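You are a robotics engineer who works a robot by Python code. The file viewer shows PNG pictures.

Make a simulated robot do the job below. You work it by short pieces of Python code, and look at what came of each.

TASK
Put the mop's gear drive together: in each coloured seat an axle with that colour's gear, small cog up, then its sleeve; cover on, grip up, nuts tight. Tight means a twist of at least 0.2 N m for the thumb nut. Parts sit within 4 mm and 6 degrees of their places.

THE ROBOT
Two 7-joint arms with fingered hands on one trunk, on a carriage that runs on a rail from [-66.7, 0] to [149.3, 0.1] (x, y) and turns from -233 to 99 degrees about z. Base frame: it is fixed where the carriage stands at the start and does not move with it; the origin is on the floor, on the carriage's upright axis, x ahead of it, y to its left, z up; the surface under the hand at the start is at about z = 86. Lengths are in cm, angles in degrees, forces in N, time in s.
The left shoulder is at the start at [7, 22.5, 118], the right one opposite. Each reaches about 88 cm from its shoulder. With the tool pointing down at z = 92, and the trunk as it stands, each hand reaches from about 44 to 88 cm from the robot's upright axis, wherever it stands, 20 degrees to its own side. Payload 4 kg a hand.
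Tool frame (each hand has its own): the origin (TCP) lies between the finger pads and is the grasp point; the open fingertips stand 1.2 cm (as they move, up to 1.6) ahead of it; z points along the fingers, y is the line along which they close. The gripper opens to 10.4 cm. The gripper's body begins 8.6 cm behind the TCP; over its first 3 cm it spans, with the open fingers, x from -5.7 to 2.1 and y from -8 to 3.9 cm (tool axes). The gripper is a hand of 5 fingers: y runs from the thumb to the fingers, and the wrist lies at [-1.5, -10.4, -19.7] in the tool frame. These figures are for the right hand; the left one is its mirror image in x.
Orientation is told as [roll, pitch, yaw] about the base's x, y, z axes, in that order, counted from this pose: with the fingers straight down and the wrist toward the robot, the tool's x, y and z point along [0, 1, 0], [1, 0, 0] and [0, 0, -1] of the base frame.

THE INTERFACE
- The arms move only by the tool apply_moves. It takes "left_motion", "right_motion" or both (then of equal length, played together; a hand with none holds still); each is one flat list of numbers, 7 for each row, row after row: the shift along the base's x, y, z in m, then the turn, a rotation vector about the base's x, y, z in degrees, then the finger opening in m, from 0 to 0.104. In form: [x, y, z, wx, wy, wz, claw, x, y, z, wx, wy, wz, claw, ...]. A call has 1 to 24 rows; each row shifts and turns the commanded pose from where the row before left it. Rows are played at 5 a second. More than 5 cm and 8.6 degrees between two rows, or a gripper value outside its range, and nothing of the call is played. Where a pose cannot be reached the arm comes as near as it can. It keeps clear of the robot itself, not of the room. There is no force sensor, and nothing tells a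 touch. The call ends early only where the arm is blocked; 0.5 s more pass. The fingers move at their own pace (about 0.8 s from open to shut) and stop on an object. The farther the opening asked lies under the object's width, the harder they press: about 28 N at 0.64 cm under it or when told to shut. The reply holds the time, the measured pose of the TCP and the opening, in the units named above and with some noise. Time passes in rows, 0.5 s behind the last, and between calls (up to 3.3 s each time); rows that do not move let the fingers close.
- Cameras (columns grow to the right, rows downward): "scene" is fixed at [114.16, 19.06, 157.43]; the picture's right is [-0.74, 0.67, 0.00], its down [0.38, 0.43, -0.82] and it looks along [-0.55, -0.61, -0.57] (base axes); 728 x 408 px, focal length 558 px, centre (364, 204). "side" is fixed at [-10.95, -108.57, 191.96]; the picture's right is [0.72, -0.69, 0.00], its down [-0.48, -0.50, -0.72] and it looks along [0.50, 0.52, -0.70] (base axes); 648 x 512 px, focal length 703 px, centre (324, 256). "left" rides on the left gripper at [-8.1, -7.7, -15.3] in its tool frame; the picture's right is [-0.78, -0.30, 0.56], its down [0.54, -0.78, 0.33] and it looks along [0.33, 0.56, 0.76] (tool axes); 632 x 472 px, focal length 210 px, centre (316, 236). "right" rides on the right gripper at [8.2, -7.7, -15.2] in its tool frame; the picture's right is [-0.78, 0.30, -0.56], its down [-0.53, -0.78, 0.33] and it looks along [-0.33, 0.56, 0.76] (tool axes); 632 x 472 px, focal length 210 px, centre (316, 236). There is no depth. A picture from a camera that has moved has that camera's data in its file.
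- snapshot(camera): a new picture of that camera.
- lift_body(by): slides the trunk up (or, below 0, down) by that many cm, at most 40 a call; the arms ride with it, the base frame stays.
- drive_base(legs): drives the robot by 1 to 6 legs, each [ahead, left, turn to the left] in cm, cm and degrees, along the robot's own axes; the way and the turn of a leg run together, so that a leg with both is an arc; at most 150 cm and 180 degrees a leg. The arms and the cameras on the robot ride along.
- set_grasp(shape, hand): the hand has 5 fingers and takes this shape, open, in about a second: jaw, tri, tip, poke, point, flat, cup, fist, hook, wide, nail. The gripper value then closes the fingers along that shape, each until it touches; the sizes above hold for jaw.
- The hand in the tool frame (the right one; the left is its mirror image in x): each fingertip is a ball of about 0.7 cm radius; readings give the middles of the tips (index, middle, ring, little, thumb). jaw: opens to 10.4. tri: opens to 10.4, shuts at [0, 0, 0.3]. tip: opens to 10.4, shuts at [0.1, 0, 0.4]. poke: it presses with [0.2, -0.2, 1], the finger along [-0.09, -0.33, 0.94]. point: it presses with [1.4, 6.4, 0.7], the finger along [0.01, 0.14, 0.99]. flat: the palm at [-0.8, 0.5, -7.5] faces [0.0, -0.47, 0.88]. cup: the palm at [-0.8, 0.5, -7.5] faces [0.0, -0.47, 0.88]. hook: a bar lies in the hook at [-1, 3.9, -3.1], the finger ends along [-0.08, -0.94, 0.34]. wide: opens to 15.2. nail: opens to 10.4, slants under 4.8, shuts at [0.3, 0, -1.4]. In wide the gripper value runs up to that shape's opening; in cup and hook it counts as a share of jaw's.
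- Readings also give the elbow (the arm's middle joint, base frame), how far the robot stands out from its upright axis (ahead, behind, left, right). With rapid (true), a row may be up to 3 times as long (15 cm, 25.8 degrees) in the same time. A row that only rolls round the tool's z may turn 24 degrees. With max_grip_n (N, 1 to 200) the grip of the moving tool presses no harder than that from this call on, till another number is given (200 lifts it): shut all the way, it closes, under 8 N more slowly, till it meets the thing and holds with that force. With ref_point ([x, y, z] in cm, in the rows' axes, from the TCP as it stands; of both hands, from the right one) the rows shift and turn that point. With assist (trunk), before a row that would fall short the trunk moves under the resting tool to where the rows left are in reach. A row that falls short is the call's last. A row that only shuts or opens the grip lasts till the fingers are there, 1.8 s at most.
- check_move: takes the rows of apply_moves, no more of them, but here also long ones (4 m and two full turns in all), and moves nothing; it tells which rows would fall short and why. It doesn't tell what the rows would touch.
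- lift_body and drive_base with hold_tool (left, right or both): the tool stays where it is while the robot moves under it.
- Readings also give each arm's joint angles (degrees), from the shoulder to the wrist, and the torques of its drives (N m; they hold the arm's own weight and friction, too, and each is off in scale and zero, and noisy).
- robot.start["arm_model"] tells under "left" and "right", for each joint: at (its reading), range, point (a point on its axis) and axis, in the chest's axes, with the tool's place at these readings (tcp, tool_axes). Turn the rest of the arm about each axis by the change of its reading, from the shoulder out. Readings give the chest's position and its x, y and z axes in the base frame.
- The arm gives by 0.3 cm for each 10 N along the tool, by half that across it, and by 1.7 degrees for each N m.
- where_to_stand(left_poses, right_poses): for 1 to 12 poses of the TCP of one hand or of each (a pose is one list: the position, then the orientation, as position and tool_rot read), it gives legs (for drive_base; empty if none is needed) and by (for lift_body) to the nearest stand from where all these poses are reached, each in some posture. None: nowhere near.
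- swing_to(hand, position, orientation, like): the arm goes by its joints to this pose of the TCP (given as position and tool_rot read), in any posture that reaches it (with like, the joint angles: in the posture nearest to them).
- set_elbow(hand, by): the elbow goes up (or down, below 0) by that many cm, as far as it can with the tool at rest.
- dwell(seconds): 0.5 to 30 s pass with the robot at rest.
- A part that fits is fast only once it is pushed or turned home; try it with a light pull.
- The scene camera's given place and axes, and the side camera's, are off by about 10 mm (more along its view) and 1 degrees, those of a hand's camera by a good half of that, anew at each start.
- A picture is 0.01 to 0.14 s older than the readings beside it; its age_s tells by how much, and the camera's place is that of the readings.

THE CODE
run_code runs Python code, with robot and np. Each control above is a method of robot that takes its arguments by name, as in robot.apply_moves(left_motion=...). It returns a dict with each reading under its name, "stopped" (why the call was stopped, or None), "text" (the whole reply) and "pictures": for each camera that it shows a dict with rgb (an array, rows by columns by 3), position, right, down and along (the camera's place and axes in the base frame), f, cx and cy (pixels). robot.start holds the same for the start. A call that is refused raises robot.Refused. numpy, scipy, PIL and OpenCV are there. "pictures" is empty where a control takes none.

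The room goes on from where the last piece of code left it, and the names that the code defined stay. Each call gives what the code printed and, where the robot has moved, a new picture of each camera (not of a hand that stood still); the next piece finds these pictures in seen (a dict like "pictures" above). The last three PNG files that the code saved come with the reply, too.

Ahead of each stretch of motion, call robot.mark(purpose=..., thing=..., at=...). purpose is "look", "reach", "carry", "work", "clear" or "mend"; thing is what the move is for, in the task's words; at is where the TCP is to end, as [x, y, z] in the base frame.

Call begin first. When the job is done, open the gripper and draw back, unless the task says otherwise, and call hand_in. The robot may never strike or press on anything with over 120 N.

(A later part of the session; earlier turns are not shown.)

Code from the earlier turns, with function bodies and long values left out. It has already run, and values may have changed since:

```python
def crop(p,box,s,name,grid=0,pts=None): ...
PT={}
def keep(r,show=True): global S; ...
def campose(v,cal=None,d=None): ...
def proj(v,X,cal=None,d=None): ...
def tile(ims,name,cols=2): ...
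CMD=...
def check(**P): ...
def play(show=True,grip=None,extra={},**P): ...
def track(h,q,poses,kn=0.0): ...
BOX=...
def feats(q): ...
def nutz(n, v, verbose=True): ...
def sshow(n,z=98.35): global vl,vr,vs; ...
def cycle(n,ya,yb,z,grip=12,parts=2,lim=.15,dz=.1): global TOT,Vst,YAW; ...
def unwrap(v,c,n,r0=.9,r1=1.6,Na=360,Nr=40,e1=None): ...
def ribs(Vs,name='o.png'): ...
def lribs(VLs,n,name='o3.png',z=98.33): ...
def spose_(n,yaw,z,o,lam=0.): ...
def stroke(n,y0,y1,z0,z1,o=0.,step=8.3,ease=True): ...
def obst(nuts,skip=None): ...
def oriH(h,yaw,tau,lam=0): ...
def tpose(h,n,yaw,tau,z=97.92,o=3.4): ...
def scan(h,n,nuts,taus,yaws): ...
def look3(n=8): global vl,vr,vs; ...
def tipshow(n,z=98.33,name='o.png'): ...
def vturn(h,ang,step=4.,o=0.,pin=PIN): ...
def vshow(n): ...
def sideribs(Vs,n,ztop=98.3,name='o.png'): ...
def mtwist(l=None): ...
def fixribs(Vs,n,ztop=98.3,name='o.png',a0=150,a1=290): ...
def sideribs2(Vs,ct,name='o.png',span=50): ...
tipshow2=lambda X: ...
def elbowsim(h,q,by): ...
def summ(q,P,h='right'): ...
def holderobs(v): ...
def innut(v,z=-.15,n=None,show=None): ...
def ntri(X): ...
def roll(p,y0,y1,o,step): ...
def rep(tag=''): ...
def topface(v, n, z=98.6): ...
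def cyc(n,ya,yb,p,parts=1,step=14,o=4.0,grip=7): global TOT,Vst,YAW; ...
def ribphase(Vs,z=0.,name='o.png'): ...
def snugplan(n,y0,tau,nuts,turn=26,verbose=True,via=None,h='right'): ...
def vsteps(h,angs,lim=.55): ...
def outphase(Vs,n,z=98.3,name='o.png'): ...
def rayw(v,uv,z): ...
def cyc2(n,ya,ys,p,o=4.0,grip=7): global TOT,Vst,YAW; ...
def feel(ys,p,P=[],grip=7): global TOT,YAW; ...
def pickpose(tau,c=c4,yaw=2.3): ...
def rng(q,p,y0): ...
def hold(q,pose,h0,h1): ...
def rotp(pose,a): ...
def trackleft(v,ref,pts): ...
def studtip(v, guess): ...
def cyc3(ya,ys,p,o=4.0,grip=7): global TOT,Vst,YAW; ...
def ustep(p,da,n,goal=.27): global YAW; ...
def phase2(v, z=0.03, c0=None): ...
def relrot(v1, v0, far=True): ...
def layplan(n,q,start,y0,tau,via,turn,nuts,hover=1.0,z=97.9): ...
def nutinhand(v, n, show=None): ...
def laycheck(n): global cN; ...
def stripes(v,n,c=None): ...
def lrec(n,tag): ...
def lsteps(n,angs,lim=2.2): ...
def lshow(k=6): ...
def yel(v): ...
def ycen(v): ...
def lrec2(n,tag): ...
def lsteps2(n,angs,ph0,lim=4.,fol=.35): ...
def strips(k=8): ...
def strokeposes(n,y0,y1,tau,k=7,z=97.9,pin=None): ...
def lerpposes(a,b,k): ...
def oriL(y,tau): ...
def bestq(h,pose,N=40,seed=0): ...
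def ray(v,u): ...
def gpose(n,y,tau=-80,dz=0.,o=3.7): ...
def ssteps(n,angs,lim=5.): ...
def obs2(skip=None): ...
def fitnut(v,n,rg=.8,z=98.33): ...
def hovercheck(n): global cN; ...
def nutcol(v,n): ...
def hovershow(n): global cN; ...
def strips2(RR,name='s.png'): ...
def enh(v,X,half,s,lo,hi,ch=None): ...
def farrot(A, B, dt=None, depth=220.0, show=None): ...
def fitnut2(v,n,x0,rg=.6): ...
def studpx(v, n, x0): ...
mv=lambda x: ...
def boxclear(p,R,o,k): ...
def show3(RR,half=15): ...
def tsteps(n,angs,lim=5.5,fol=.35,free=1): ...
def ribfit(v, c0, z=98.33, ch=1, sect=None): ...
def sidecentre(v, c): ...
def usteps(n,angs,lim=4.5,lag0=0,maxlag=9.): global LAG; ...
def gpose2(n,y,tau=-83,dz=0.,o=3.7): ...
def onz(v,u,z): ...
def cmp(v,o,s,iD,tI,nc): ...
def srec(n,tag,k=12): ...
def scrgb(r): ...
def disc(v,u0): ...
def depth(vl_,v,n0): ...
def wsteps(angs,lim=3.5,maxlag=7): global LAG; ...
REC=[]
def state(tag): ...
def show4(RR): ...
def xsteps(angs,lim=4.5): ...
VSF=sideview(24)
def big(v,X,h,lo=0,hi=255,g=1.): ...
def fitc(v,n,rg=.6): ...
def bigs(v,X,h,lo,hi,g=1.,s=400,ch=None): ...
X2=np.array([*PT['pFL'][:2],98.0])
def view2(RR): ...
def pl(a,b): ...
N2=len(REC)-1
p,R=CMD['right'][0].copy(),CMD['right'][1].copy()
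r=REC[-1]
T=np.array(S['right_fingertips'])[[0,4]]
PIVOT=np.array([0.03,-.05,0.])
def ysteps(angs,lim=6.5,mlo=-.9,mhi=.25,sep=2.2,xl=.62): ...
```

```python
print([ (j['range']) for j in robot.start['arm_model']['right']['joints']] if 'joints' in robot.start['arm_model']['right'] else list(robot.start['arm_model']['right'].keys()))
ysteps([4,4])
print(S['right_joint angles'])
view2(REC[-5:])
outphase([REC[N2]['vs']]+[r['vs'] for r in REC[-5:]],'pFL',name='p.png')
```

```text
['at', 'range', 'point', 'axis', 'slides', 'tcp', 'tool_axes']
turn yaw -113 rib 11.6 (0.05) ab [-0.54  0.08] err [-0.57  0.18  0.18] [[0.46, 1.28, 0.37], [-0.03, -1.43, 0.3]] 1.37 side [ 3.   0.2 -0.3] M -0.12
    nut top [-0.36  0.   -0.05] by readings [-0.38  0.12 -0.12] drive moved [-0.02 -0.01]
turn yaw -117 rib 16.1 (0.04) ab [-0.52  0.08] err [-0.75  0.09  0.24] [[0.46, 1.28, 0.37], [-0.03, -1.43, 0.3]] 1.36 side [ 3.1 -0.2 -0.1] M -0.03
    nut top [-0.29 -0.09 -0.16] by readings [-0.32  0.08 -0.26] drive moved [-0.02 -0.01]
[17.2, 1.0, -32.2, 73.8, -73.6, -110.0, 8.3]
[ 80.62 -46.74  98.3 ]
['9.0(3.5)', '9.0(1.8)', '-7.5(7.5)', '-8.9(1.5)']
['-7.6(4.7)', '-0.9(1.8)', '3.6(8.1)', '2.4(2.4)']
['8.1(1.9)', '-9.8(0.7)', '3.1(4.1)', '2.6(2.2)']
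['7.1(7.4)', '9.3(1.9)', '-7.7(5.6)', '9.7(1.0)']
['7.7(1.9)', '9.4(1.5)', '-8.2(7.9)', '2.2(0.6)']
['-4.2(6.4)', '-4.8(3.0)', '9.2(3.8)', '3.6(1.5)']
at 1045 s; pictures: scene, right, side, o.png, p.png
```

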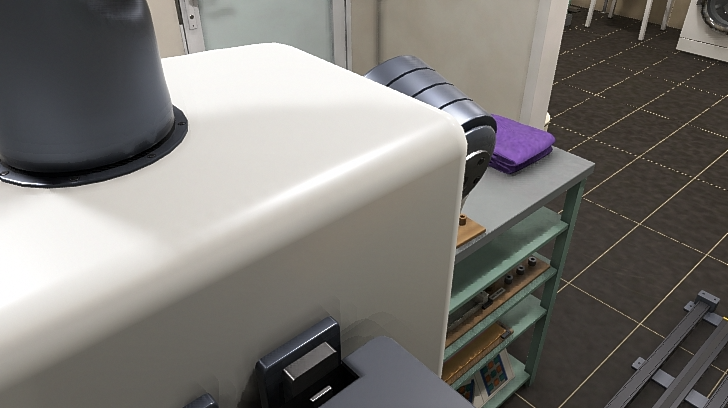

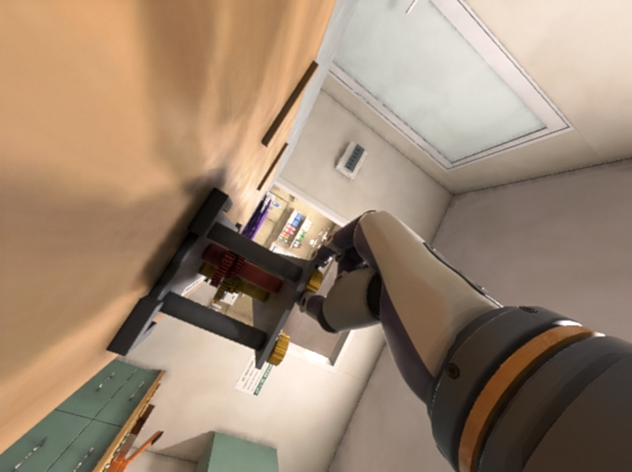

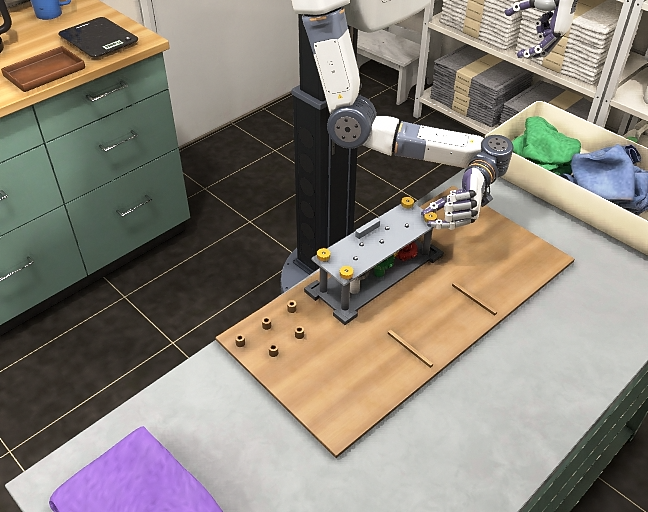

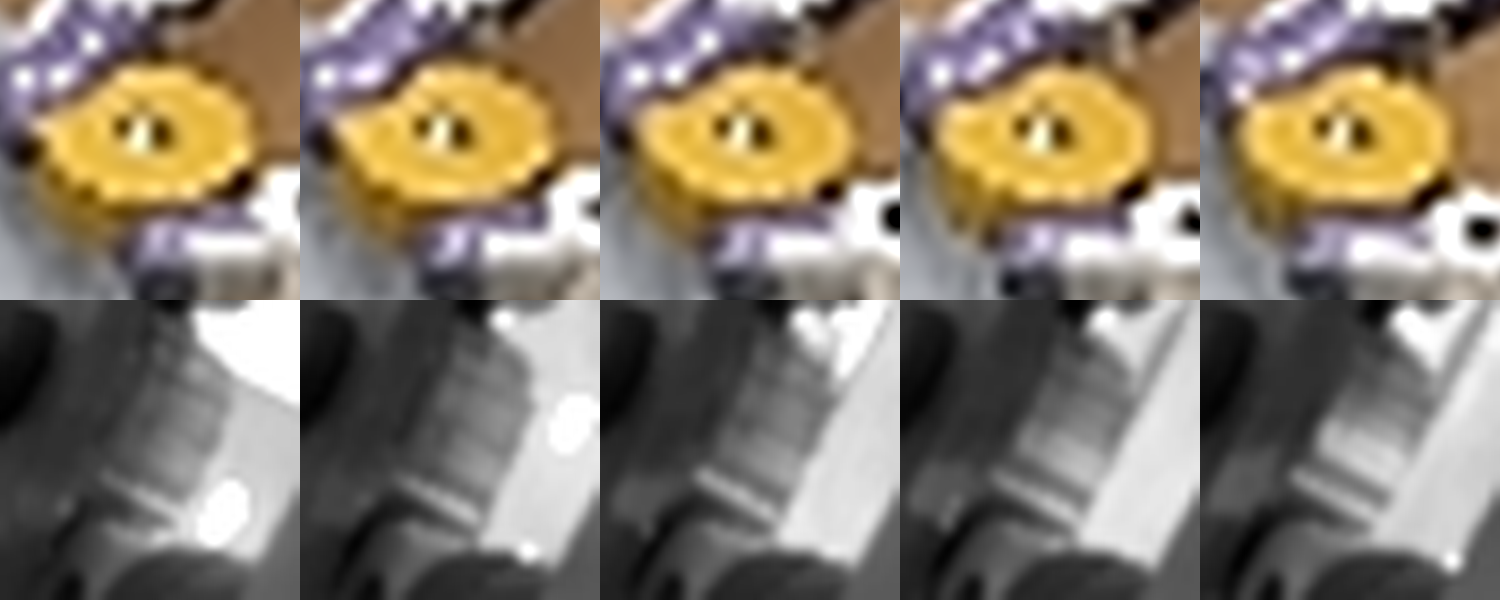

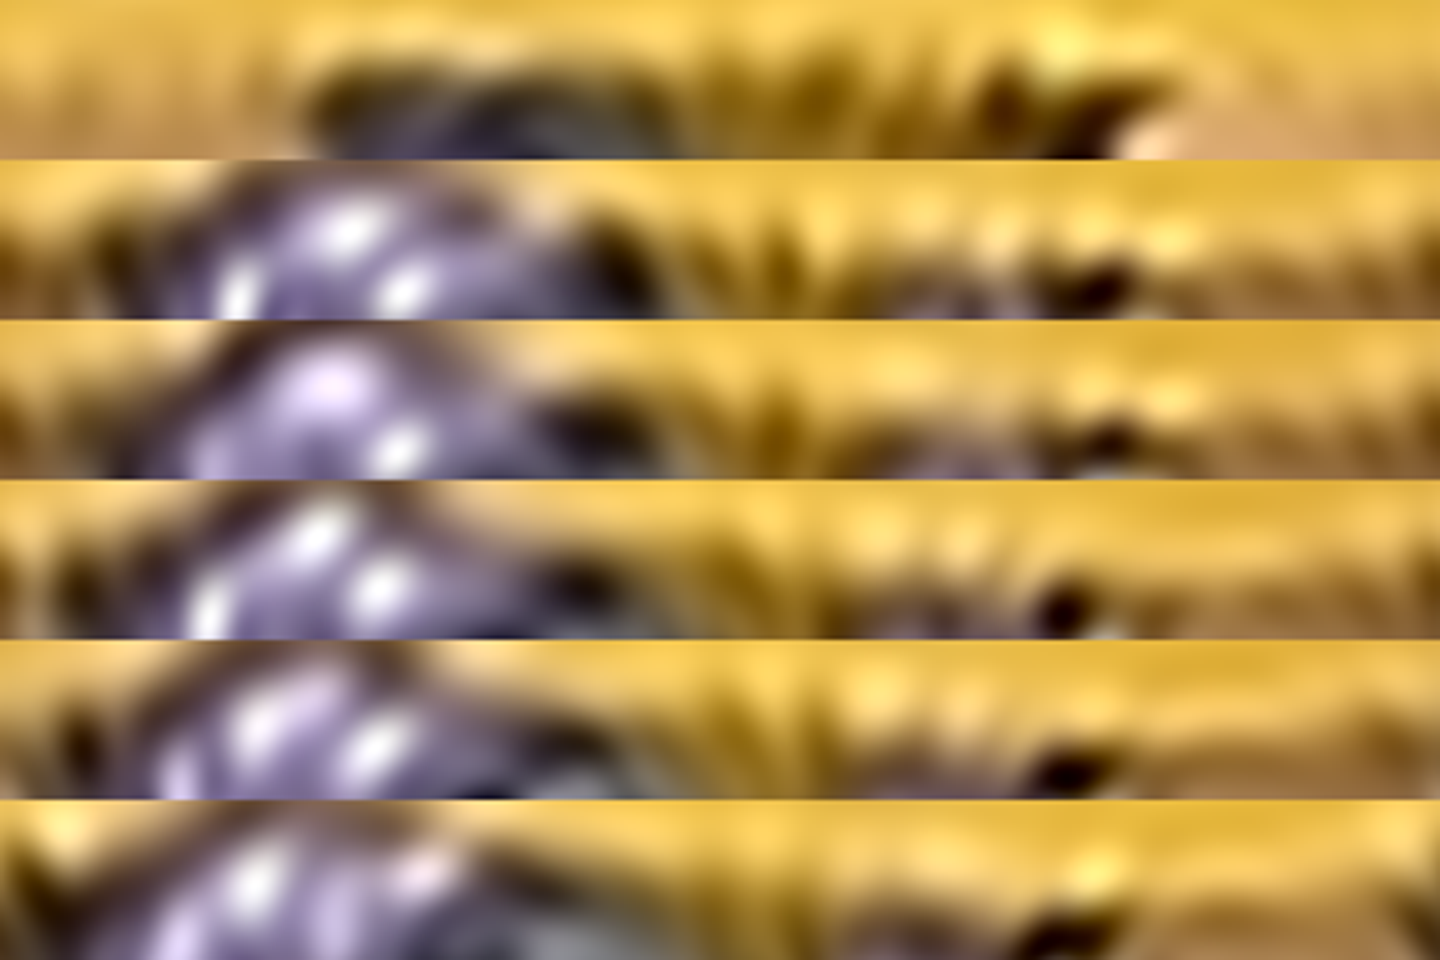

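```python
print(robot.start['arm_model']['right']['range'])
P=vturn('right',24,step=4,pin=PIVOT)
print(check(right=P))
Q=track('right',S['right_joint angles'],P);print(np.round(Q,0))
for a in P[::2]:
    print((a[0]+a[1]@np.array([8.2,-7.7,-15.2])).round(1),(a[0]+a[1]@np.array([-1.5,-10.4,-19.7])).round(1))
print(BOX)
pl(205,234)
```

```text
[[-66.0, 170.0], [-23.0, 147.0], [-147.0, 147.0], [2.0, 144.0], [-164.0, 164.0], [-115.0, 115.0], [-172.0, 172.0]]
right hand would fall short: row 6 (row 6: the arm would meet the robot's body; short by 0.0 cm and 4.0 degrees; the last pose is in reach with the trunk moved by 5.0 cm; with assist the robot looks for a place from which the rows are in reach)
right fingertips at the last pose, as now bent (base frame): [[79.5, -47.4, 97.3], [84.5, -51.2, 99.3], [84.9, -51.3, 101.0], [85.2, -51.5, 102.3], [81.6, -45.7, 97.8]]
[[  20.   -1.  -31.   69.  -74. -113.   10.]
 [  22.   -3.  -29.   65.  -74. -115.   12.]
 [  24.   -5.  -26.   61.  -75. -115.   13.]
 [  25.   -7.  -21.   57.  -77. -115.   15.]
 [  28.   -9.  -16.   53.  -80. -115.   16.]
 [  30.  -11.  -10.   48.  -83. -115.   19.]]
[ 99.  -48.6  91.5] [103.2 -48.  101.7]
[ 98.6 -51.1  91.5] [102.8 -51.1 101.7]
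[ 97.8 -53.5  91.5] [102.1 -54.  101.7]
{'plate': (np.float64(55.189654262251395), np.float64(82.7896542622514), np.float64(-48.026320711461594), np.float64(-37.87632071146159), 87.93), 'brk1': (np.float64(54.16434057079874), np.float64(57.96434057079874), np.float64(-48.95181737263271), np.float64(-47.85181737263271), 88.2), 'brk2': (np.float64(54.19497123190053), np.float64(55.09497123190053), np.float64(-48.919056097667315), np.float64(-45.16905609766731), 88.15), 'cover': (np.float64(55.48965426225139), np.float64(82.48965426225139), np.float64(-47.776320711461594), np.float64(-38.12632071146159), 97.0), 'bar': (np.float64(66.05507744116227), np.float64(72.05507744116227), np.float64(-40.796285362764145), np.float64(-39.59628536276414), 98.5), 'board': (np.float64(33.7950097726421), np.float64(103.69500977264211), np.float64(-68.47409834100614), np.float64(-34.47409834100612), 87.15), 'table': (-50, 150, -100, -31.5, 85.95)}
205 78.2 -46.4 98.5 | 0 0 -110 | 1.75 tw -0.06 M 0.09| -1 1 0 | 1.0 1.6 0.4 , -1 1 0 , 0.1 -1.6 0.2
206 78.2 -46.7 98.5 | 0 0 129 | 1.82 tw -0.01 M 0.02| 0 -1 1 | 1.0 1.5 0.4 , -1 2 0 , 0.0 -1.7 0.2
207 78.1 -46.6 98.5 | 0 0 9 | 1.67 tw 0.05 M 0.03| 0 -2 1 | 0.9 1.4 0.3 , -1 2 0 , 0.0 -1.7 0.2
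208 78.1 -46.6 98.6 | 0 0 -111 | 1.7 tw 0.07 M 0.06| 0 0 0 | 0.9 1.3 0.4 , -1 2 0 , 0.1 -1.8 0.3
209 78.3 -46.8 98.5 | 0 0 130 | 1.94 tw 0.00 M 0.03| 0 1 0 | 0.9 1.7 0.2 , -1 2 0 , 0.0 -1.5 0.3
210 77.9 -46.8 98.6 | 0 0 50 | 1.85 tw -0.03 M 0.01| 0 1 0 | 0.9 1.6 0.4 , -1 2 0 , -0.1 -1.6 0.2
211 77.9 -46.5 98.6 | 0 0 -31 | 1.82 tw 0.08 M 0.20| -1 1 0 | 0.9 1.6 0.4 , -1 2 0 , -0.0 -1.6 0.2
212 78.1 -46.6 98.5 | 0 0 -110 | 1.88 tw 0.02 M 0.09| -1 1 0 | 0.9 1.6 0.4 , -1 2 0 , -0.2 -1.6 0.3
213 78.2 -46.6 98.4 | 0 0 130 | 1.94 tw 0.04 M -0.06| 1 0 0 | 0.9 1.6 0.4 , -1 2 0 , 0.0 -1.7 0.2
214 78.2 -46.8 98.5 | 0 0 50 | 1.8 tw 0.01 M -0.24| 2 0 0 | 0.9 1.6 0.4 , -1 1 0 , 0.0 -1.7 0.2
215 77.8 -46.8 98.4 | 0 0 -31 | 1.89 tw 0.16 M -0.02| 2 0 0 | 0.9 1.7 0.3 , -1 1 0 , 0.0 -1.6 0.1
216 78.3 -46.4 98.6 | 1 0 -110 | 1.83 tw 0.28 M 0.69| -4 0 0 | 1.0 1.4 0.3 , -1 2 0 , -0.2 -1.6 0.2
217 78.0 -46.4 98.5 | 0 0 -61 | 1.54 tw 0.06 M 0.12| -1 0 0 | 1.0 1.4 0.4 , -1 1 0 , -0.2 -1.6 0.3
218 78.1 -46.4 98.6 | 1 0 -75 | 1.38 tw 0.13 M 0.46| -3 0 0 | 1.0 1.3 0.4 , -1 2 0 , -0.5 -1.6 0.2
219 77.9 -46.5 98.5 | 0 0 -86 | 1.37 tw 0.22 M 0.15| 1 0 0 | 0.7 1.6 0.4 , -1 1 0 , -0.5 -1.6 0.2
221 78.0 -46.6 98.6 | 0 -5 -50 | 4.08 tw 0.03 M 0.09| 0 0 0 | 1.0 2.8 0.3 , -1 3 0 , -0.0 -2.8 0.3
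222 78.1 -46.7 98.4 | 0 -3 -50 | 1.75 tw -0.08 M -0.10| 0 -2 1 | 0.9 1.6 0.4 , -1 2 0 , 0.0 -1.7 0.3
223 78.2 -46.7 98.4 | 0 -3 -62 | 1.69 tw 0.02 M 0.18| -2 -1 1 | 1.0 1.3 0.4 , -1 2 0 , -0.2 -1.6 0.2
224 78.2 -46.4 98.4 | 0 -3 -72 | 1.57 tw 0.14 M 0.41| -2 -1 1 | 0.9 1.2 0.4 , -1 2 0 , -0.4 -1.6 0.1
225 78.6 -46.6 98.5 | 1 -4 -84 | 1.49 tw 0.16 M 0.99| -7 -2 1 | 0.8 1.0 0.1 , -1 2 0 , 0.9 -1.0 0.1
226 78.1 -46.5 98.6 | 0 -3 -84 | 4.06 tw -0.02 M -0.01| 0 0 0 | 0.9 2.7 0.4 , -1 3 0 , 0.1 -2.8 0.3
227 78.0 -46.5 98.4 | 0 -3 -51 | 2.04 tw -0.02 M -0.11| 1 0 0 | 0.9 1.5 0.4 , -1 2 0 , -0.0 -1.6 0.2
228 78.0 -46.3 98.4 | 0 -3 -62 | 1.96 tw -0.05 M -0.00| -1 -1 1 | 0.9 1.5 0.3 , -1 2 0 , -0.3 -1.6 0.2
229 78.1 -46.4 98.3 | 0 -3 -73 | 1.96 tw 0.09 M 0.27| -2 -1 0 | 0.9 1.4 0.3 , -1 2 0 , -0.4 -1.5 0.1
230 78.5 -46.7 98.4 | 1 -3 -84 | 1.6 tw 0.08 M 0.95| -8 -3 2 | 0.8 0.9 0.2 , -1 1 0 , 1.1 -0.1 -0.2
at 1045 s; pictures: scene, side
```

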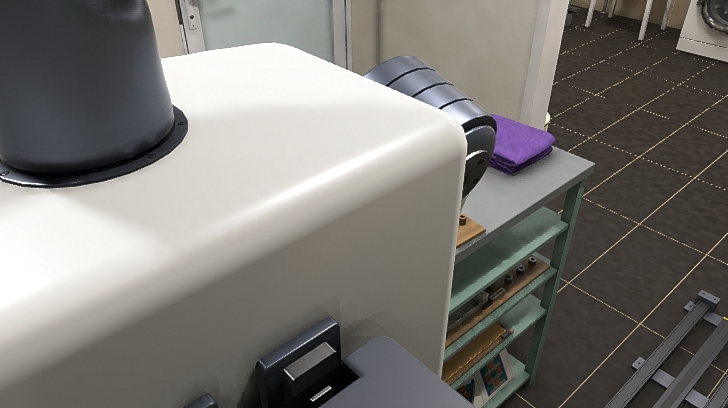

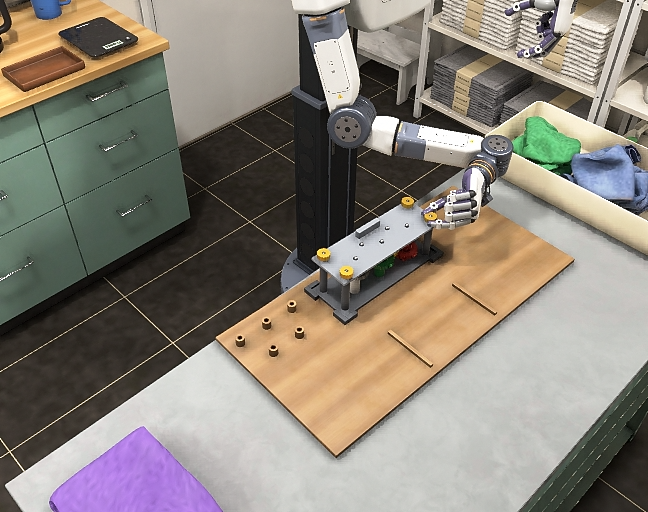

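```python
v=VSF
def onz(v,uv,z):
    R_,t=campose(v)[:2]
    from scipy.optimize import least_squares
    r=least_squares(lambda x:proj(v,np.array([[x[0],x[1],z]]))[0]-uv,[100,-50]);return r.x.round(1)
for uv in((484,168),(647,254)): print('foot',onz(v,np.array(uv,float),86))
for z in (92,95,98): print(z,[onz(v,np.array(uv,float),z) for uv in((485,139),(647,222))])
crop(VSF['rgb'],(460,90,648,270),5,'o.png')
```

```text
foot [116.4 -36.4]
foot [116.7 -79.8]
92 [array([119. , -33.6]), array([118.8, -76.6])]
95 [array([115.1, -35.8]), array([114.9, -77.6])]
98 [array([111.2, -38.1]), array([111. , -78.5])]
at 1045 s; pictures: o.png
```

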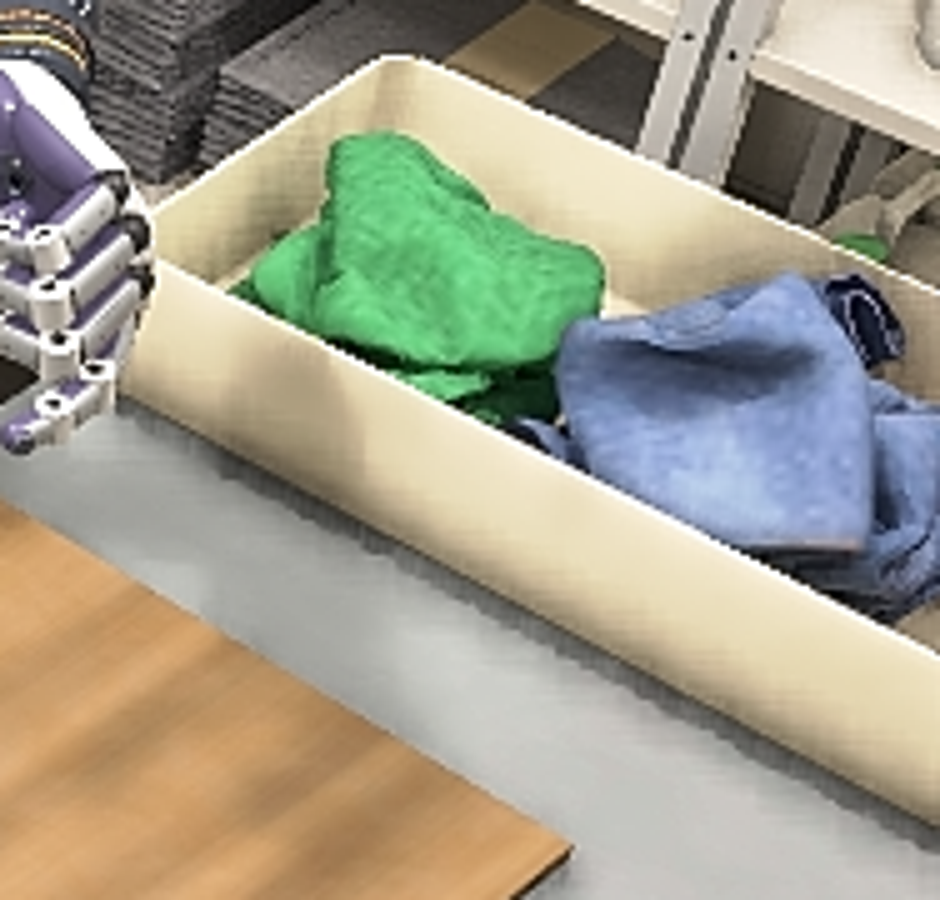

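```python
ysteps([4,4,4])
print(S['right_joint angles'])
view2(REC[-5:])
outphase([REC[N2]['vs']]+[r['vs'] for r in REC[-5:]],'pFL',name='p.png')
```

```text
turn yaw -121 rib 20.1 (0.04) ab [-0.54  0.07] err [-0.79  0.11  0.25] [[0.46, 1.28, 0.37], [-0.03, -1.43, 0.3]] 1.37 side [ 3.1 -0.7  0.1] M 0.12
    nut top [-0.29 -0.03 -0.13] by readings [-0.36  0.12 -0.24] drive moved [-0.1  -0.01]
turn yaw -125 rib 3.7 (0.04) ab [-0.5   0.08] err [-0.72  0.08  0.24] [[0.46, 1.28, 0.37], [-0.03, -1.43, 0.3]] 1.36 side [ 2.2 -0.5  0.1] M 0.07
    nut top [-0.32 -0.02 -0.03] by readings [-0.46  0.12 -0.17] drive moved [-0.05  0.  ]
turn yaw -129 rib 8.7 (0.03) ab [-0.52  0.11] err [-0.78  0.34  0.22] [[0.38, 1.37, 0.41], [-0.03, -1.34, 0.17]] 1.39 side [ 3.  -0.6  0.1] M 0.07
    nut top [-0.34  0.02 -0.13] by readings [-0.47  0.12 -0.25] drive moved [-0.1  0. ]
[22.9, -3.9, -24.9, 62.9, -75.4, -115.2, 12.3]
[ 80.62 -46.74  98.3 ]
['9.0(3.5)', '9.0(1.8)', '-7.5(7.5)', '-8.9(1.5)']
['7.7(1.9)', '9.4(1.5)', '-8.2(7.9)', '2.2(0.6)']
['-4.2(6.4)', '-4.8(3.0)', '9.2(3.8)', '3.6(1.5)']
['-7.9(7.8)', '6.3(0.2)', '2.3(5.9)', '-1.1(0.2)']
['9.8(6.0)', '-4.0(0.5)', '2.8(6.7)', '6.6(1.4)']
['3.7(7.2)', '-11.0(2.0)', '1.3(3.3)', '10.7(0.9)']
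at 1049 s; pictures: scene, right, side, o.png, p.png
```

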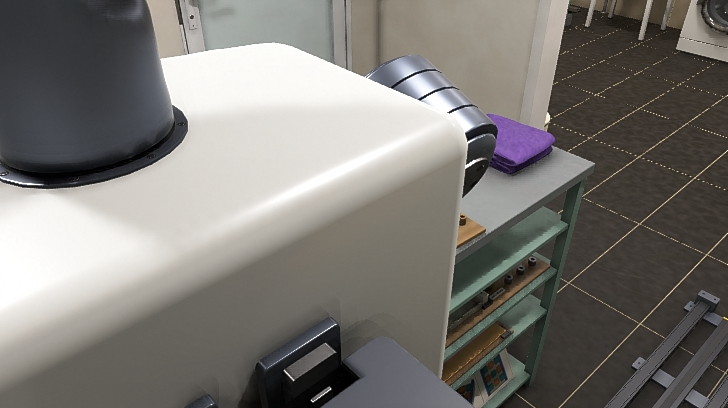

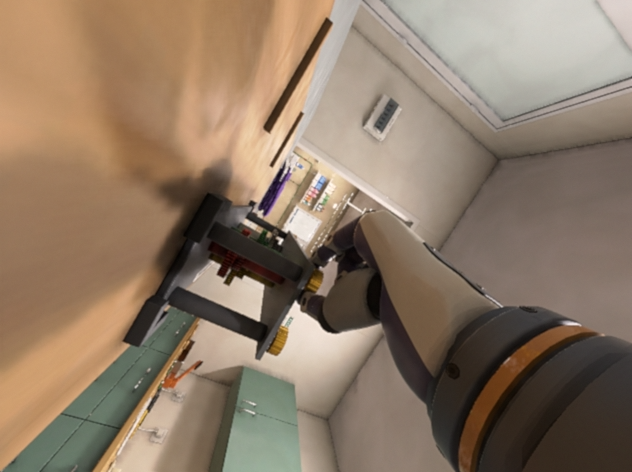

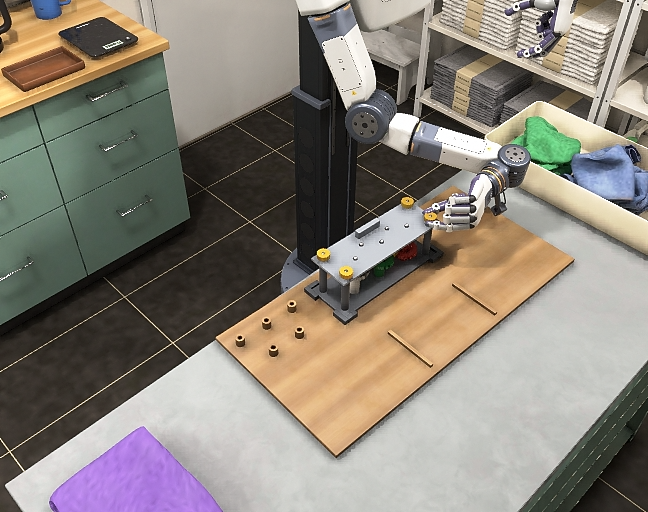

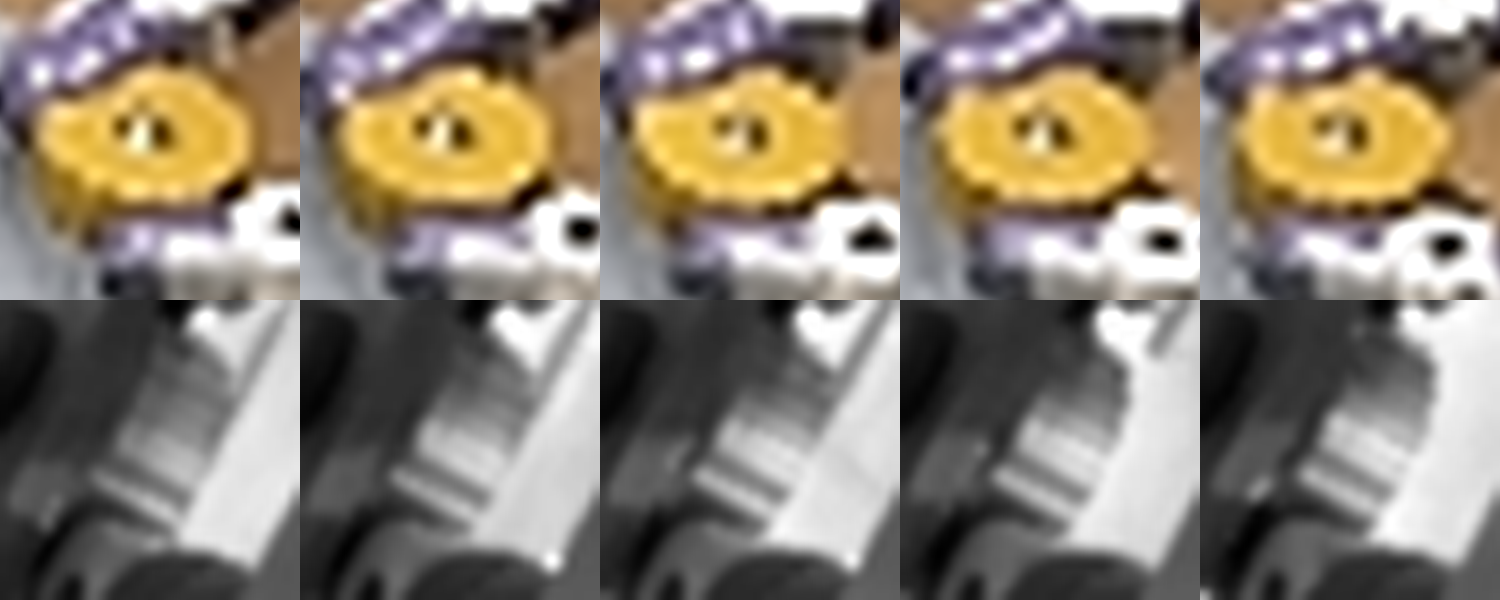

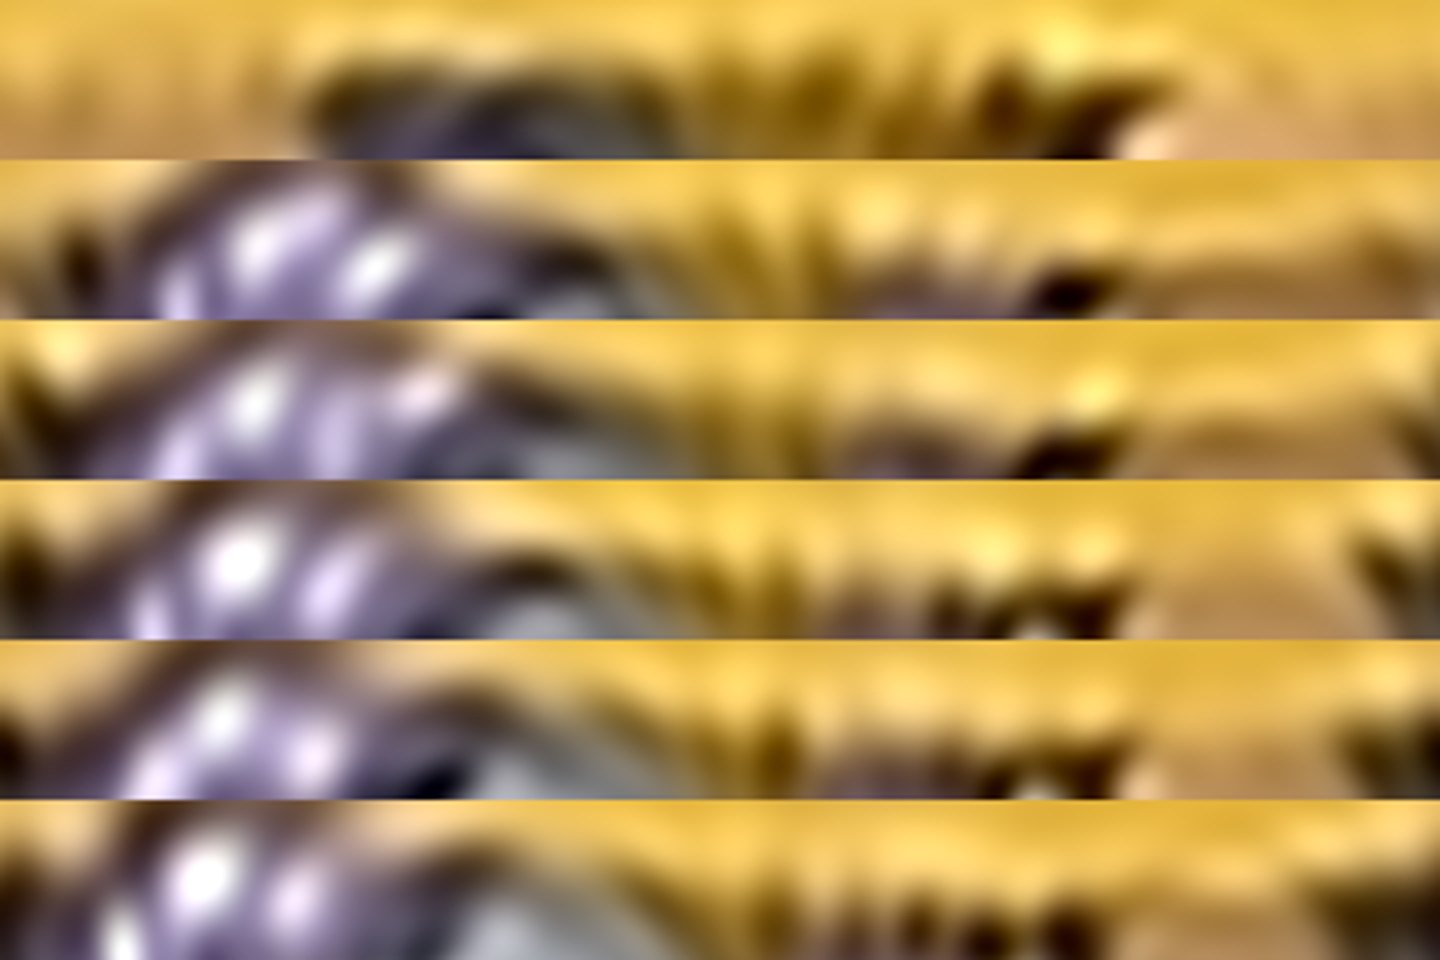

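```python
robot.mark(purpose="work",thing="thumb nut",at=[80.6,-46.75,97.8])
p,R=CMD['right'][0].copy(),CMD['right'][1].copy()
P=[(p,R,3.3)]+vturn('right',-44,step=6.5,o=3.3,pin=PIVOT)
print(check(right=P))
play(right=P,show=False);state('open');N3=len(REC)-1
print(CMD['right'][0],S['right_joint angles'])
RR=[REC[N2],REC[-1]]
tile([bigs(r['vs'],X2,9,0,255) for r in RR]+[bigs(r['v'],X2,19,10,180,ch=0) for r in RR],'o.png',cols=len(RR))
outphase([r['vs'] for r in RR],'pFL',name='p.png')
```

```text
every row is in reach
right fingertips at the last pose, as now bent (base frame): [[80.5, -48.2, 97.3], [86.4, -46.1, 99.3], [86.8, -45.8, 101.0], [87.2, -45.7, 102.3], [80.4, -45.5, 97.8]]
open yaw -85 rib 11.1 (0.01) ab [-0.3   0.15] err [-0.59  0.13  0.13] [[-0.01, 2.43, 0.39], [0.0, -2.56, 0.31]] 3.63 side [ 0.1 -0.4  0.2] M 0.10
    nut top [-0.52 -0.02  0.26] by readings [-0.6   0.06  0.18] drive moved [-0.05  0.02]
[ 81.28 -46.96  97.78] [3.3, 15.5, -40.9, 97.2, -70.6, -89.1, 4.7]
[ 80.62 -46.74  98.3 ]
['9.0(3.5)', '9.0(1.8)', '-7.5(7.5)', '-8.9(1.5)']
['5.9(2.0)', '11.2(2.1)', '-8.4(4.3)', '-10.8(2.4)']
at 1052 s; pictures: scene, right, side, o.png, p.png
```

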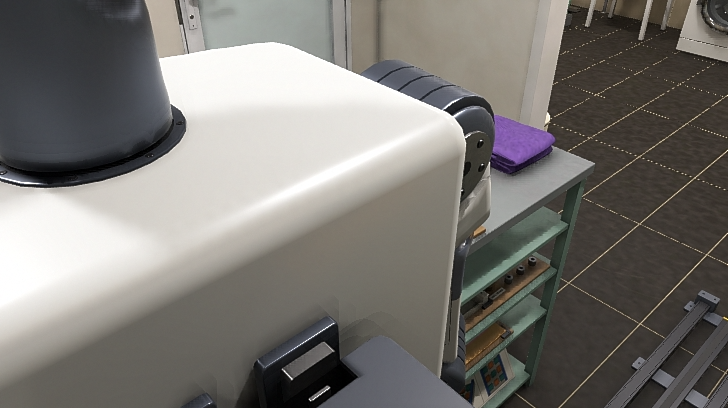

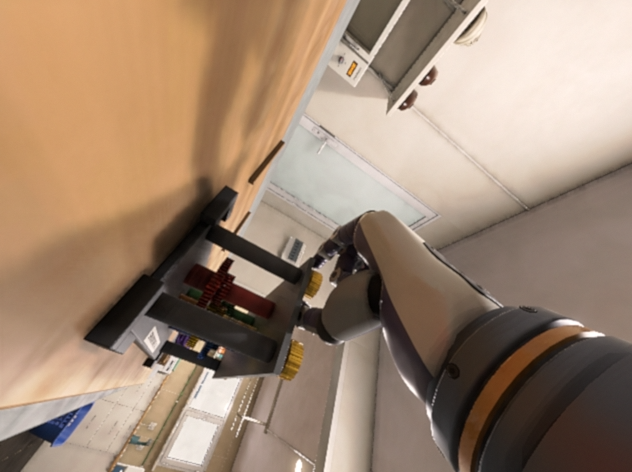

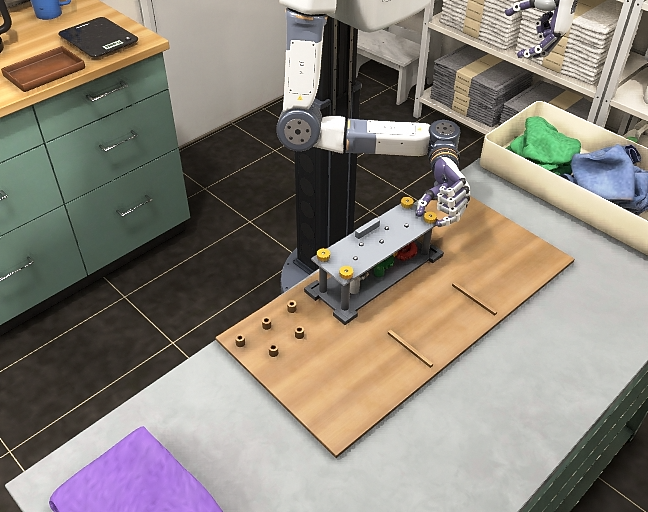

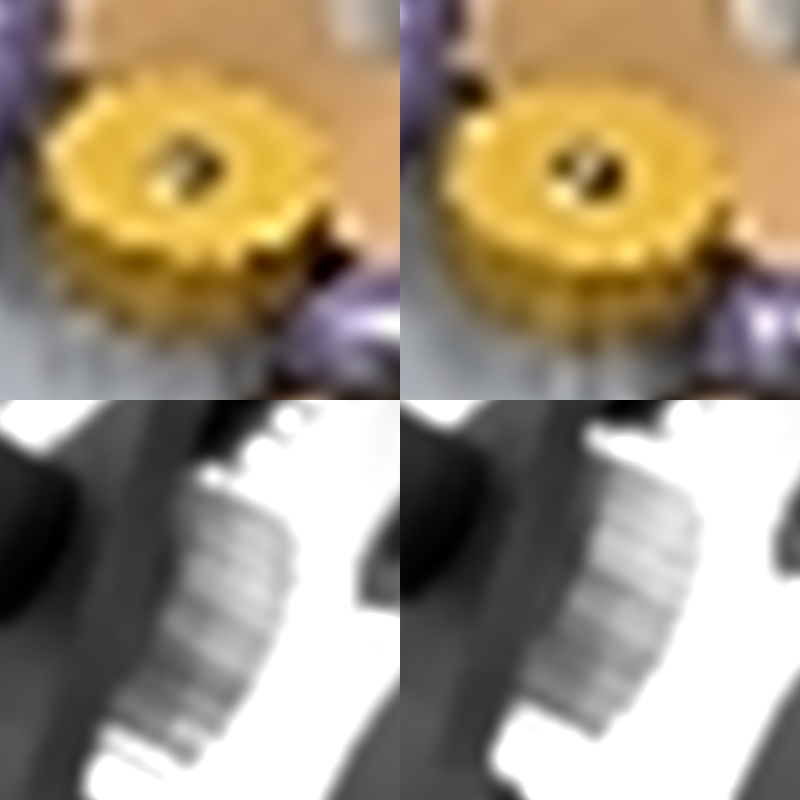

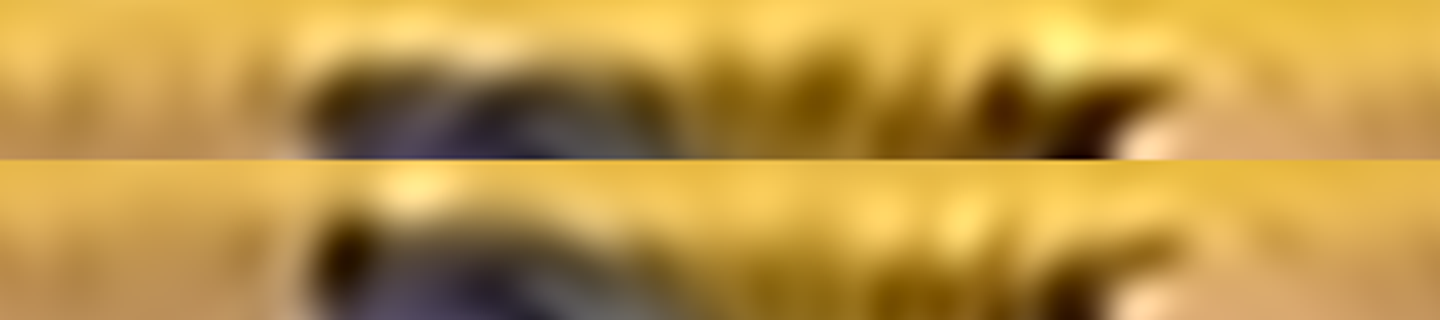

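```python
for n in ('pFL','pNL'):
    print(n,[(fitc(r['vs'],n,.3)[:2].round(2).tolist()) for r in RR])
p,R=CMD['right'][0].copy(),CMD['right'][1].copy()
zh=R[:,2]*[1,1,0];zh/=np.linalg.norm(zh)
p=p+.18*zh
SREF2=studpx(REC[-1]['vs'],'pFR',(0,0));PT['pFL'][:2]+=[-.08,0];X2=np.array([*PT['pFL'][:2],98.0])
play(right=[(p,R,3.3),(p,R,0),(p,R,0)],grip=15,show=False);state('15 N')
r=REC[-1];T=np.array(S['right_fingertips'])[[0,4]]
if -.3<r['M']<.2 and T[0,1]-T[1,1]>2.3 and np.abs(T[:,0]).max()<.4: ysteps([4,4])
view2(REC[N3:])
```

```text
pFL [[80.6, -46.78], [80.5, -46.82]]
pNL [[80.89, -40.4], [80.81, -40.44]]
15 N yaw -85 rib 21.4 (0.02) ab [-0.67  0.27] err [-0.74  0.07  0.05] [[0.07, 1.2, 0.3], [0.05, -1.28, 0.16]] 1.64 side [ 0.8  0.4 -0.3] M -0.12
    nut top [-0.44 -0.07 -0.2 ] by readings [-0.55  0.22 -0.4 ] drive moved [ 0.06 -0.02]
turn yaw -89 rib 22.5 (0.02) ab [-0.61  0.28] err [-0.7   0.07  0.05] [[0.07, 1.2, 0.3], [0.02, -1.42, 0.24]] 1.57 side [ 1.2  0.3 -0.3] M -0.11
    nut top [-0.5  -0.07 -0.13] by readings [-0.64  0.08 -0.28] drive moved [ 0.06 -0.02]
turn yaw -93 rib 22.2 (0.02) ab [-0.57  0.27] err [-0.71  0.05  0.05] [[0.07, 1.2, 0.3], [0.02, -1.42, 0.24]] 1.54 side [ 1.2 -0.4  0.1] M 0.08
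    nut top [-0.42 -0.12 -0.24] by readings [-0.54  0.01 -0.37] drive moved [ 0.06 -0.01]
at 1055 s; pictures: scene, right, side, o.png
```

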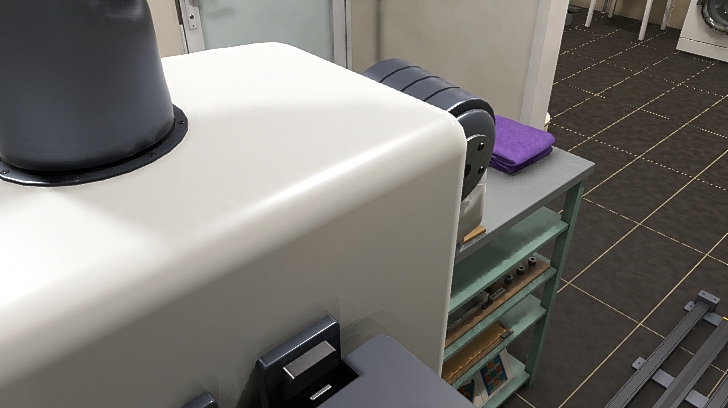

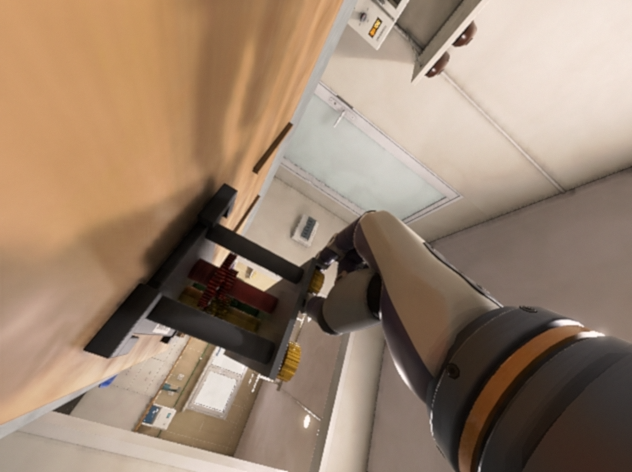

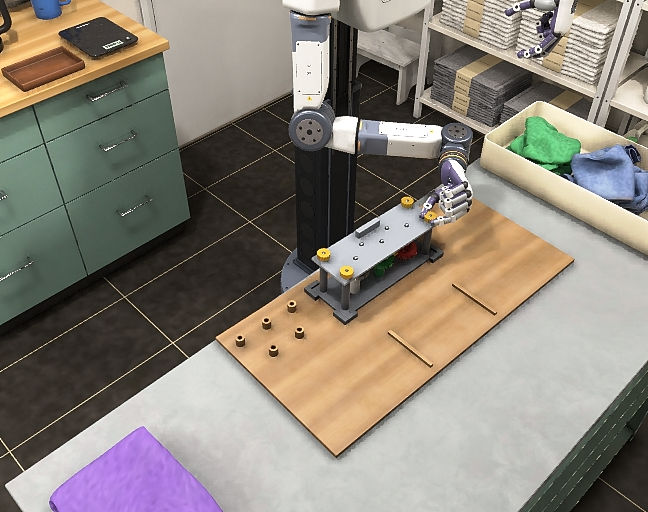

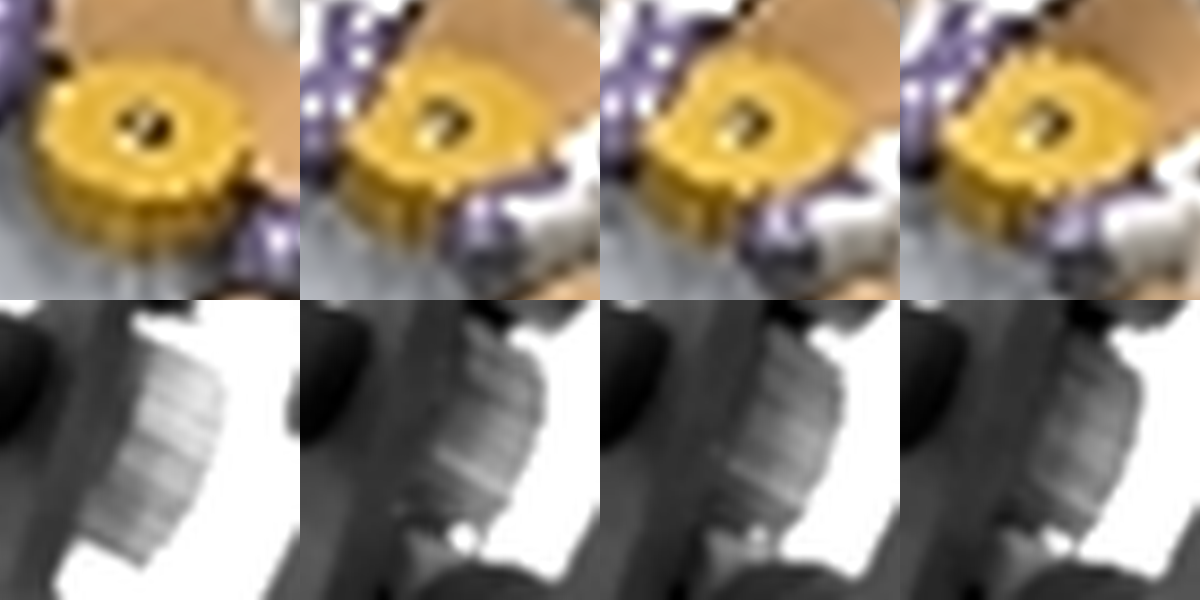

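```python
ysteps([4,4,4],mlo=-.5)
view2(REC[-6:])
outphase([r['vs'] for r in REC[-6:]],'pFL',name='p.png')
```

```text
turn yaw -97 rib 22.2 (0.01) ab [-0.82  0.47] err [-1.23  0.15  0.08] [[0.09, 0.91, 0.27], [0.04, -1.16, 0.22]] 1.25 side [ 3.4  3.8 -2.2] M -1.03
    nut top [-0.31 -0.   -0.84] by readings [-0.43  0.14 -0.97] drive moved [ 0.07 -0.04]
stop
[ 80.57 -46.89  98.3 ]
['5.0(8.5)', '10.8(1.2)', '-6.3(4.8)', '-10.0(1.0)']
['8.4(0.7)', '8.0(2.4)', '10.4(3.2)', '-6.4(2.3)']
['-6.6(0.5)', '5.3(3.9)', '11.1(7.3)', '9.3(2.1)']
['-3.1(1.8)', '5.1(3.8)', '-9.8(5.6)', '2.0(1.2)']
['-6.0(3.5)', '10.6(1.6)', '-10.1(3.8)', '-0.6(2.2)']
['-3.7(0.9)', '-5.2(1.8)', '-1.8(3.4)', '4.3(7.5)']
at 1057 s; pictures: scene, right, side, o.png, p.png
```

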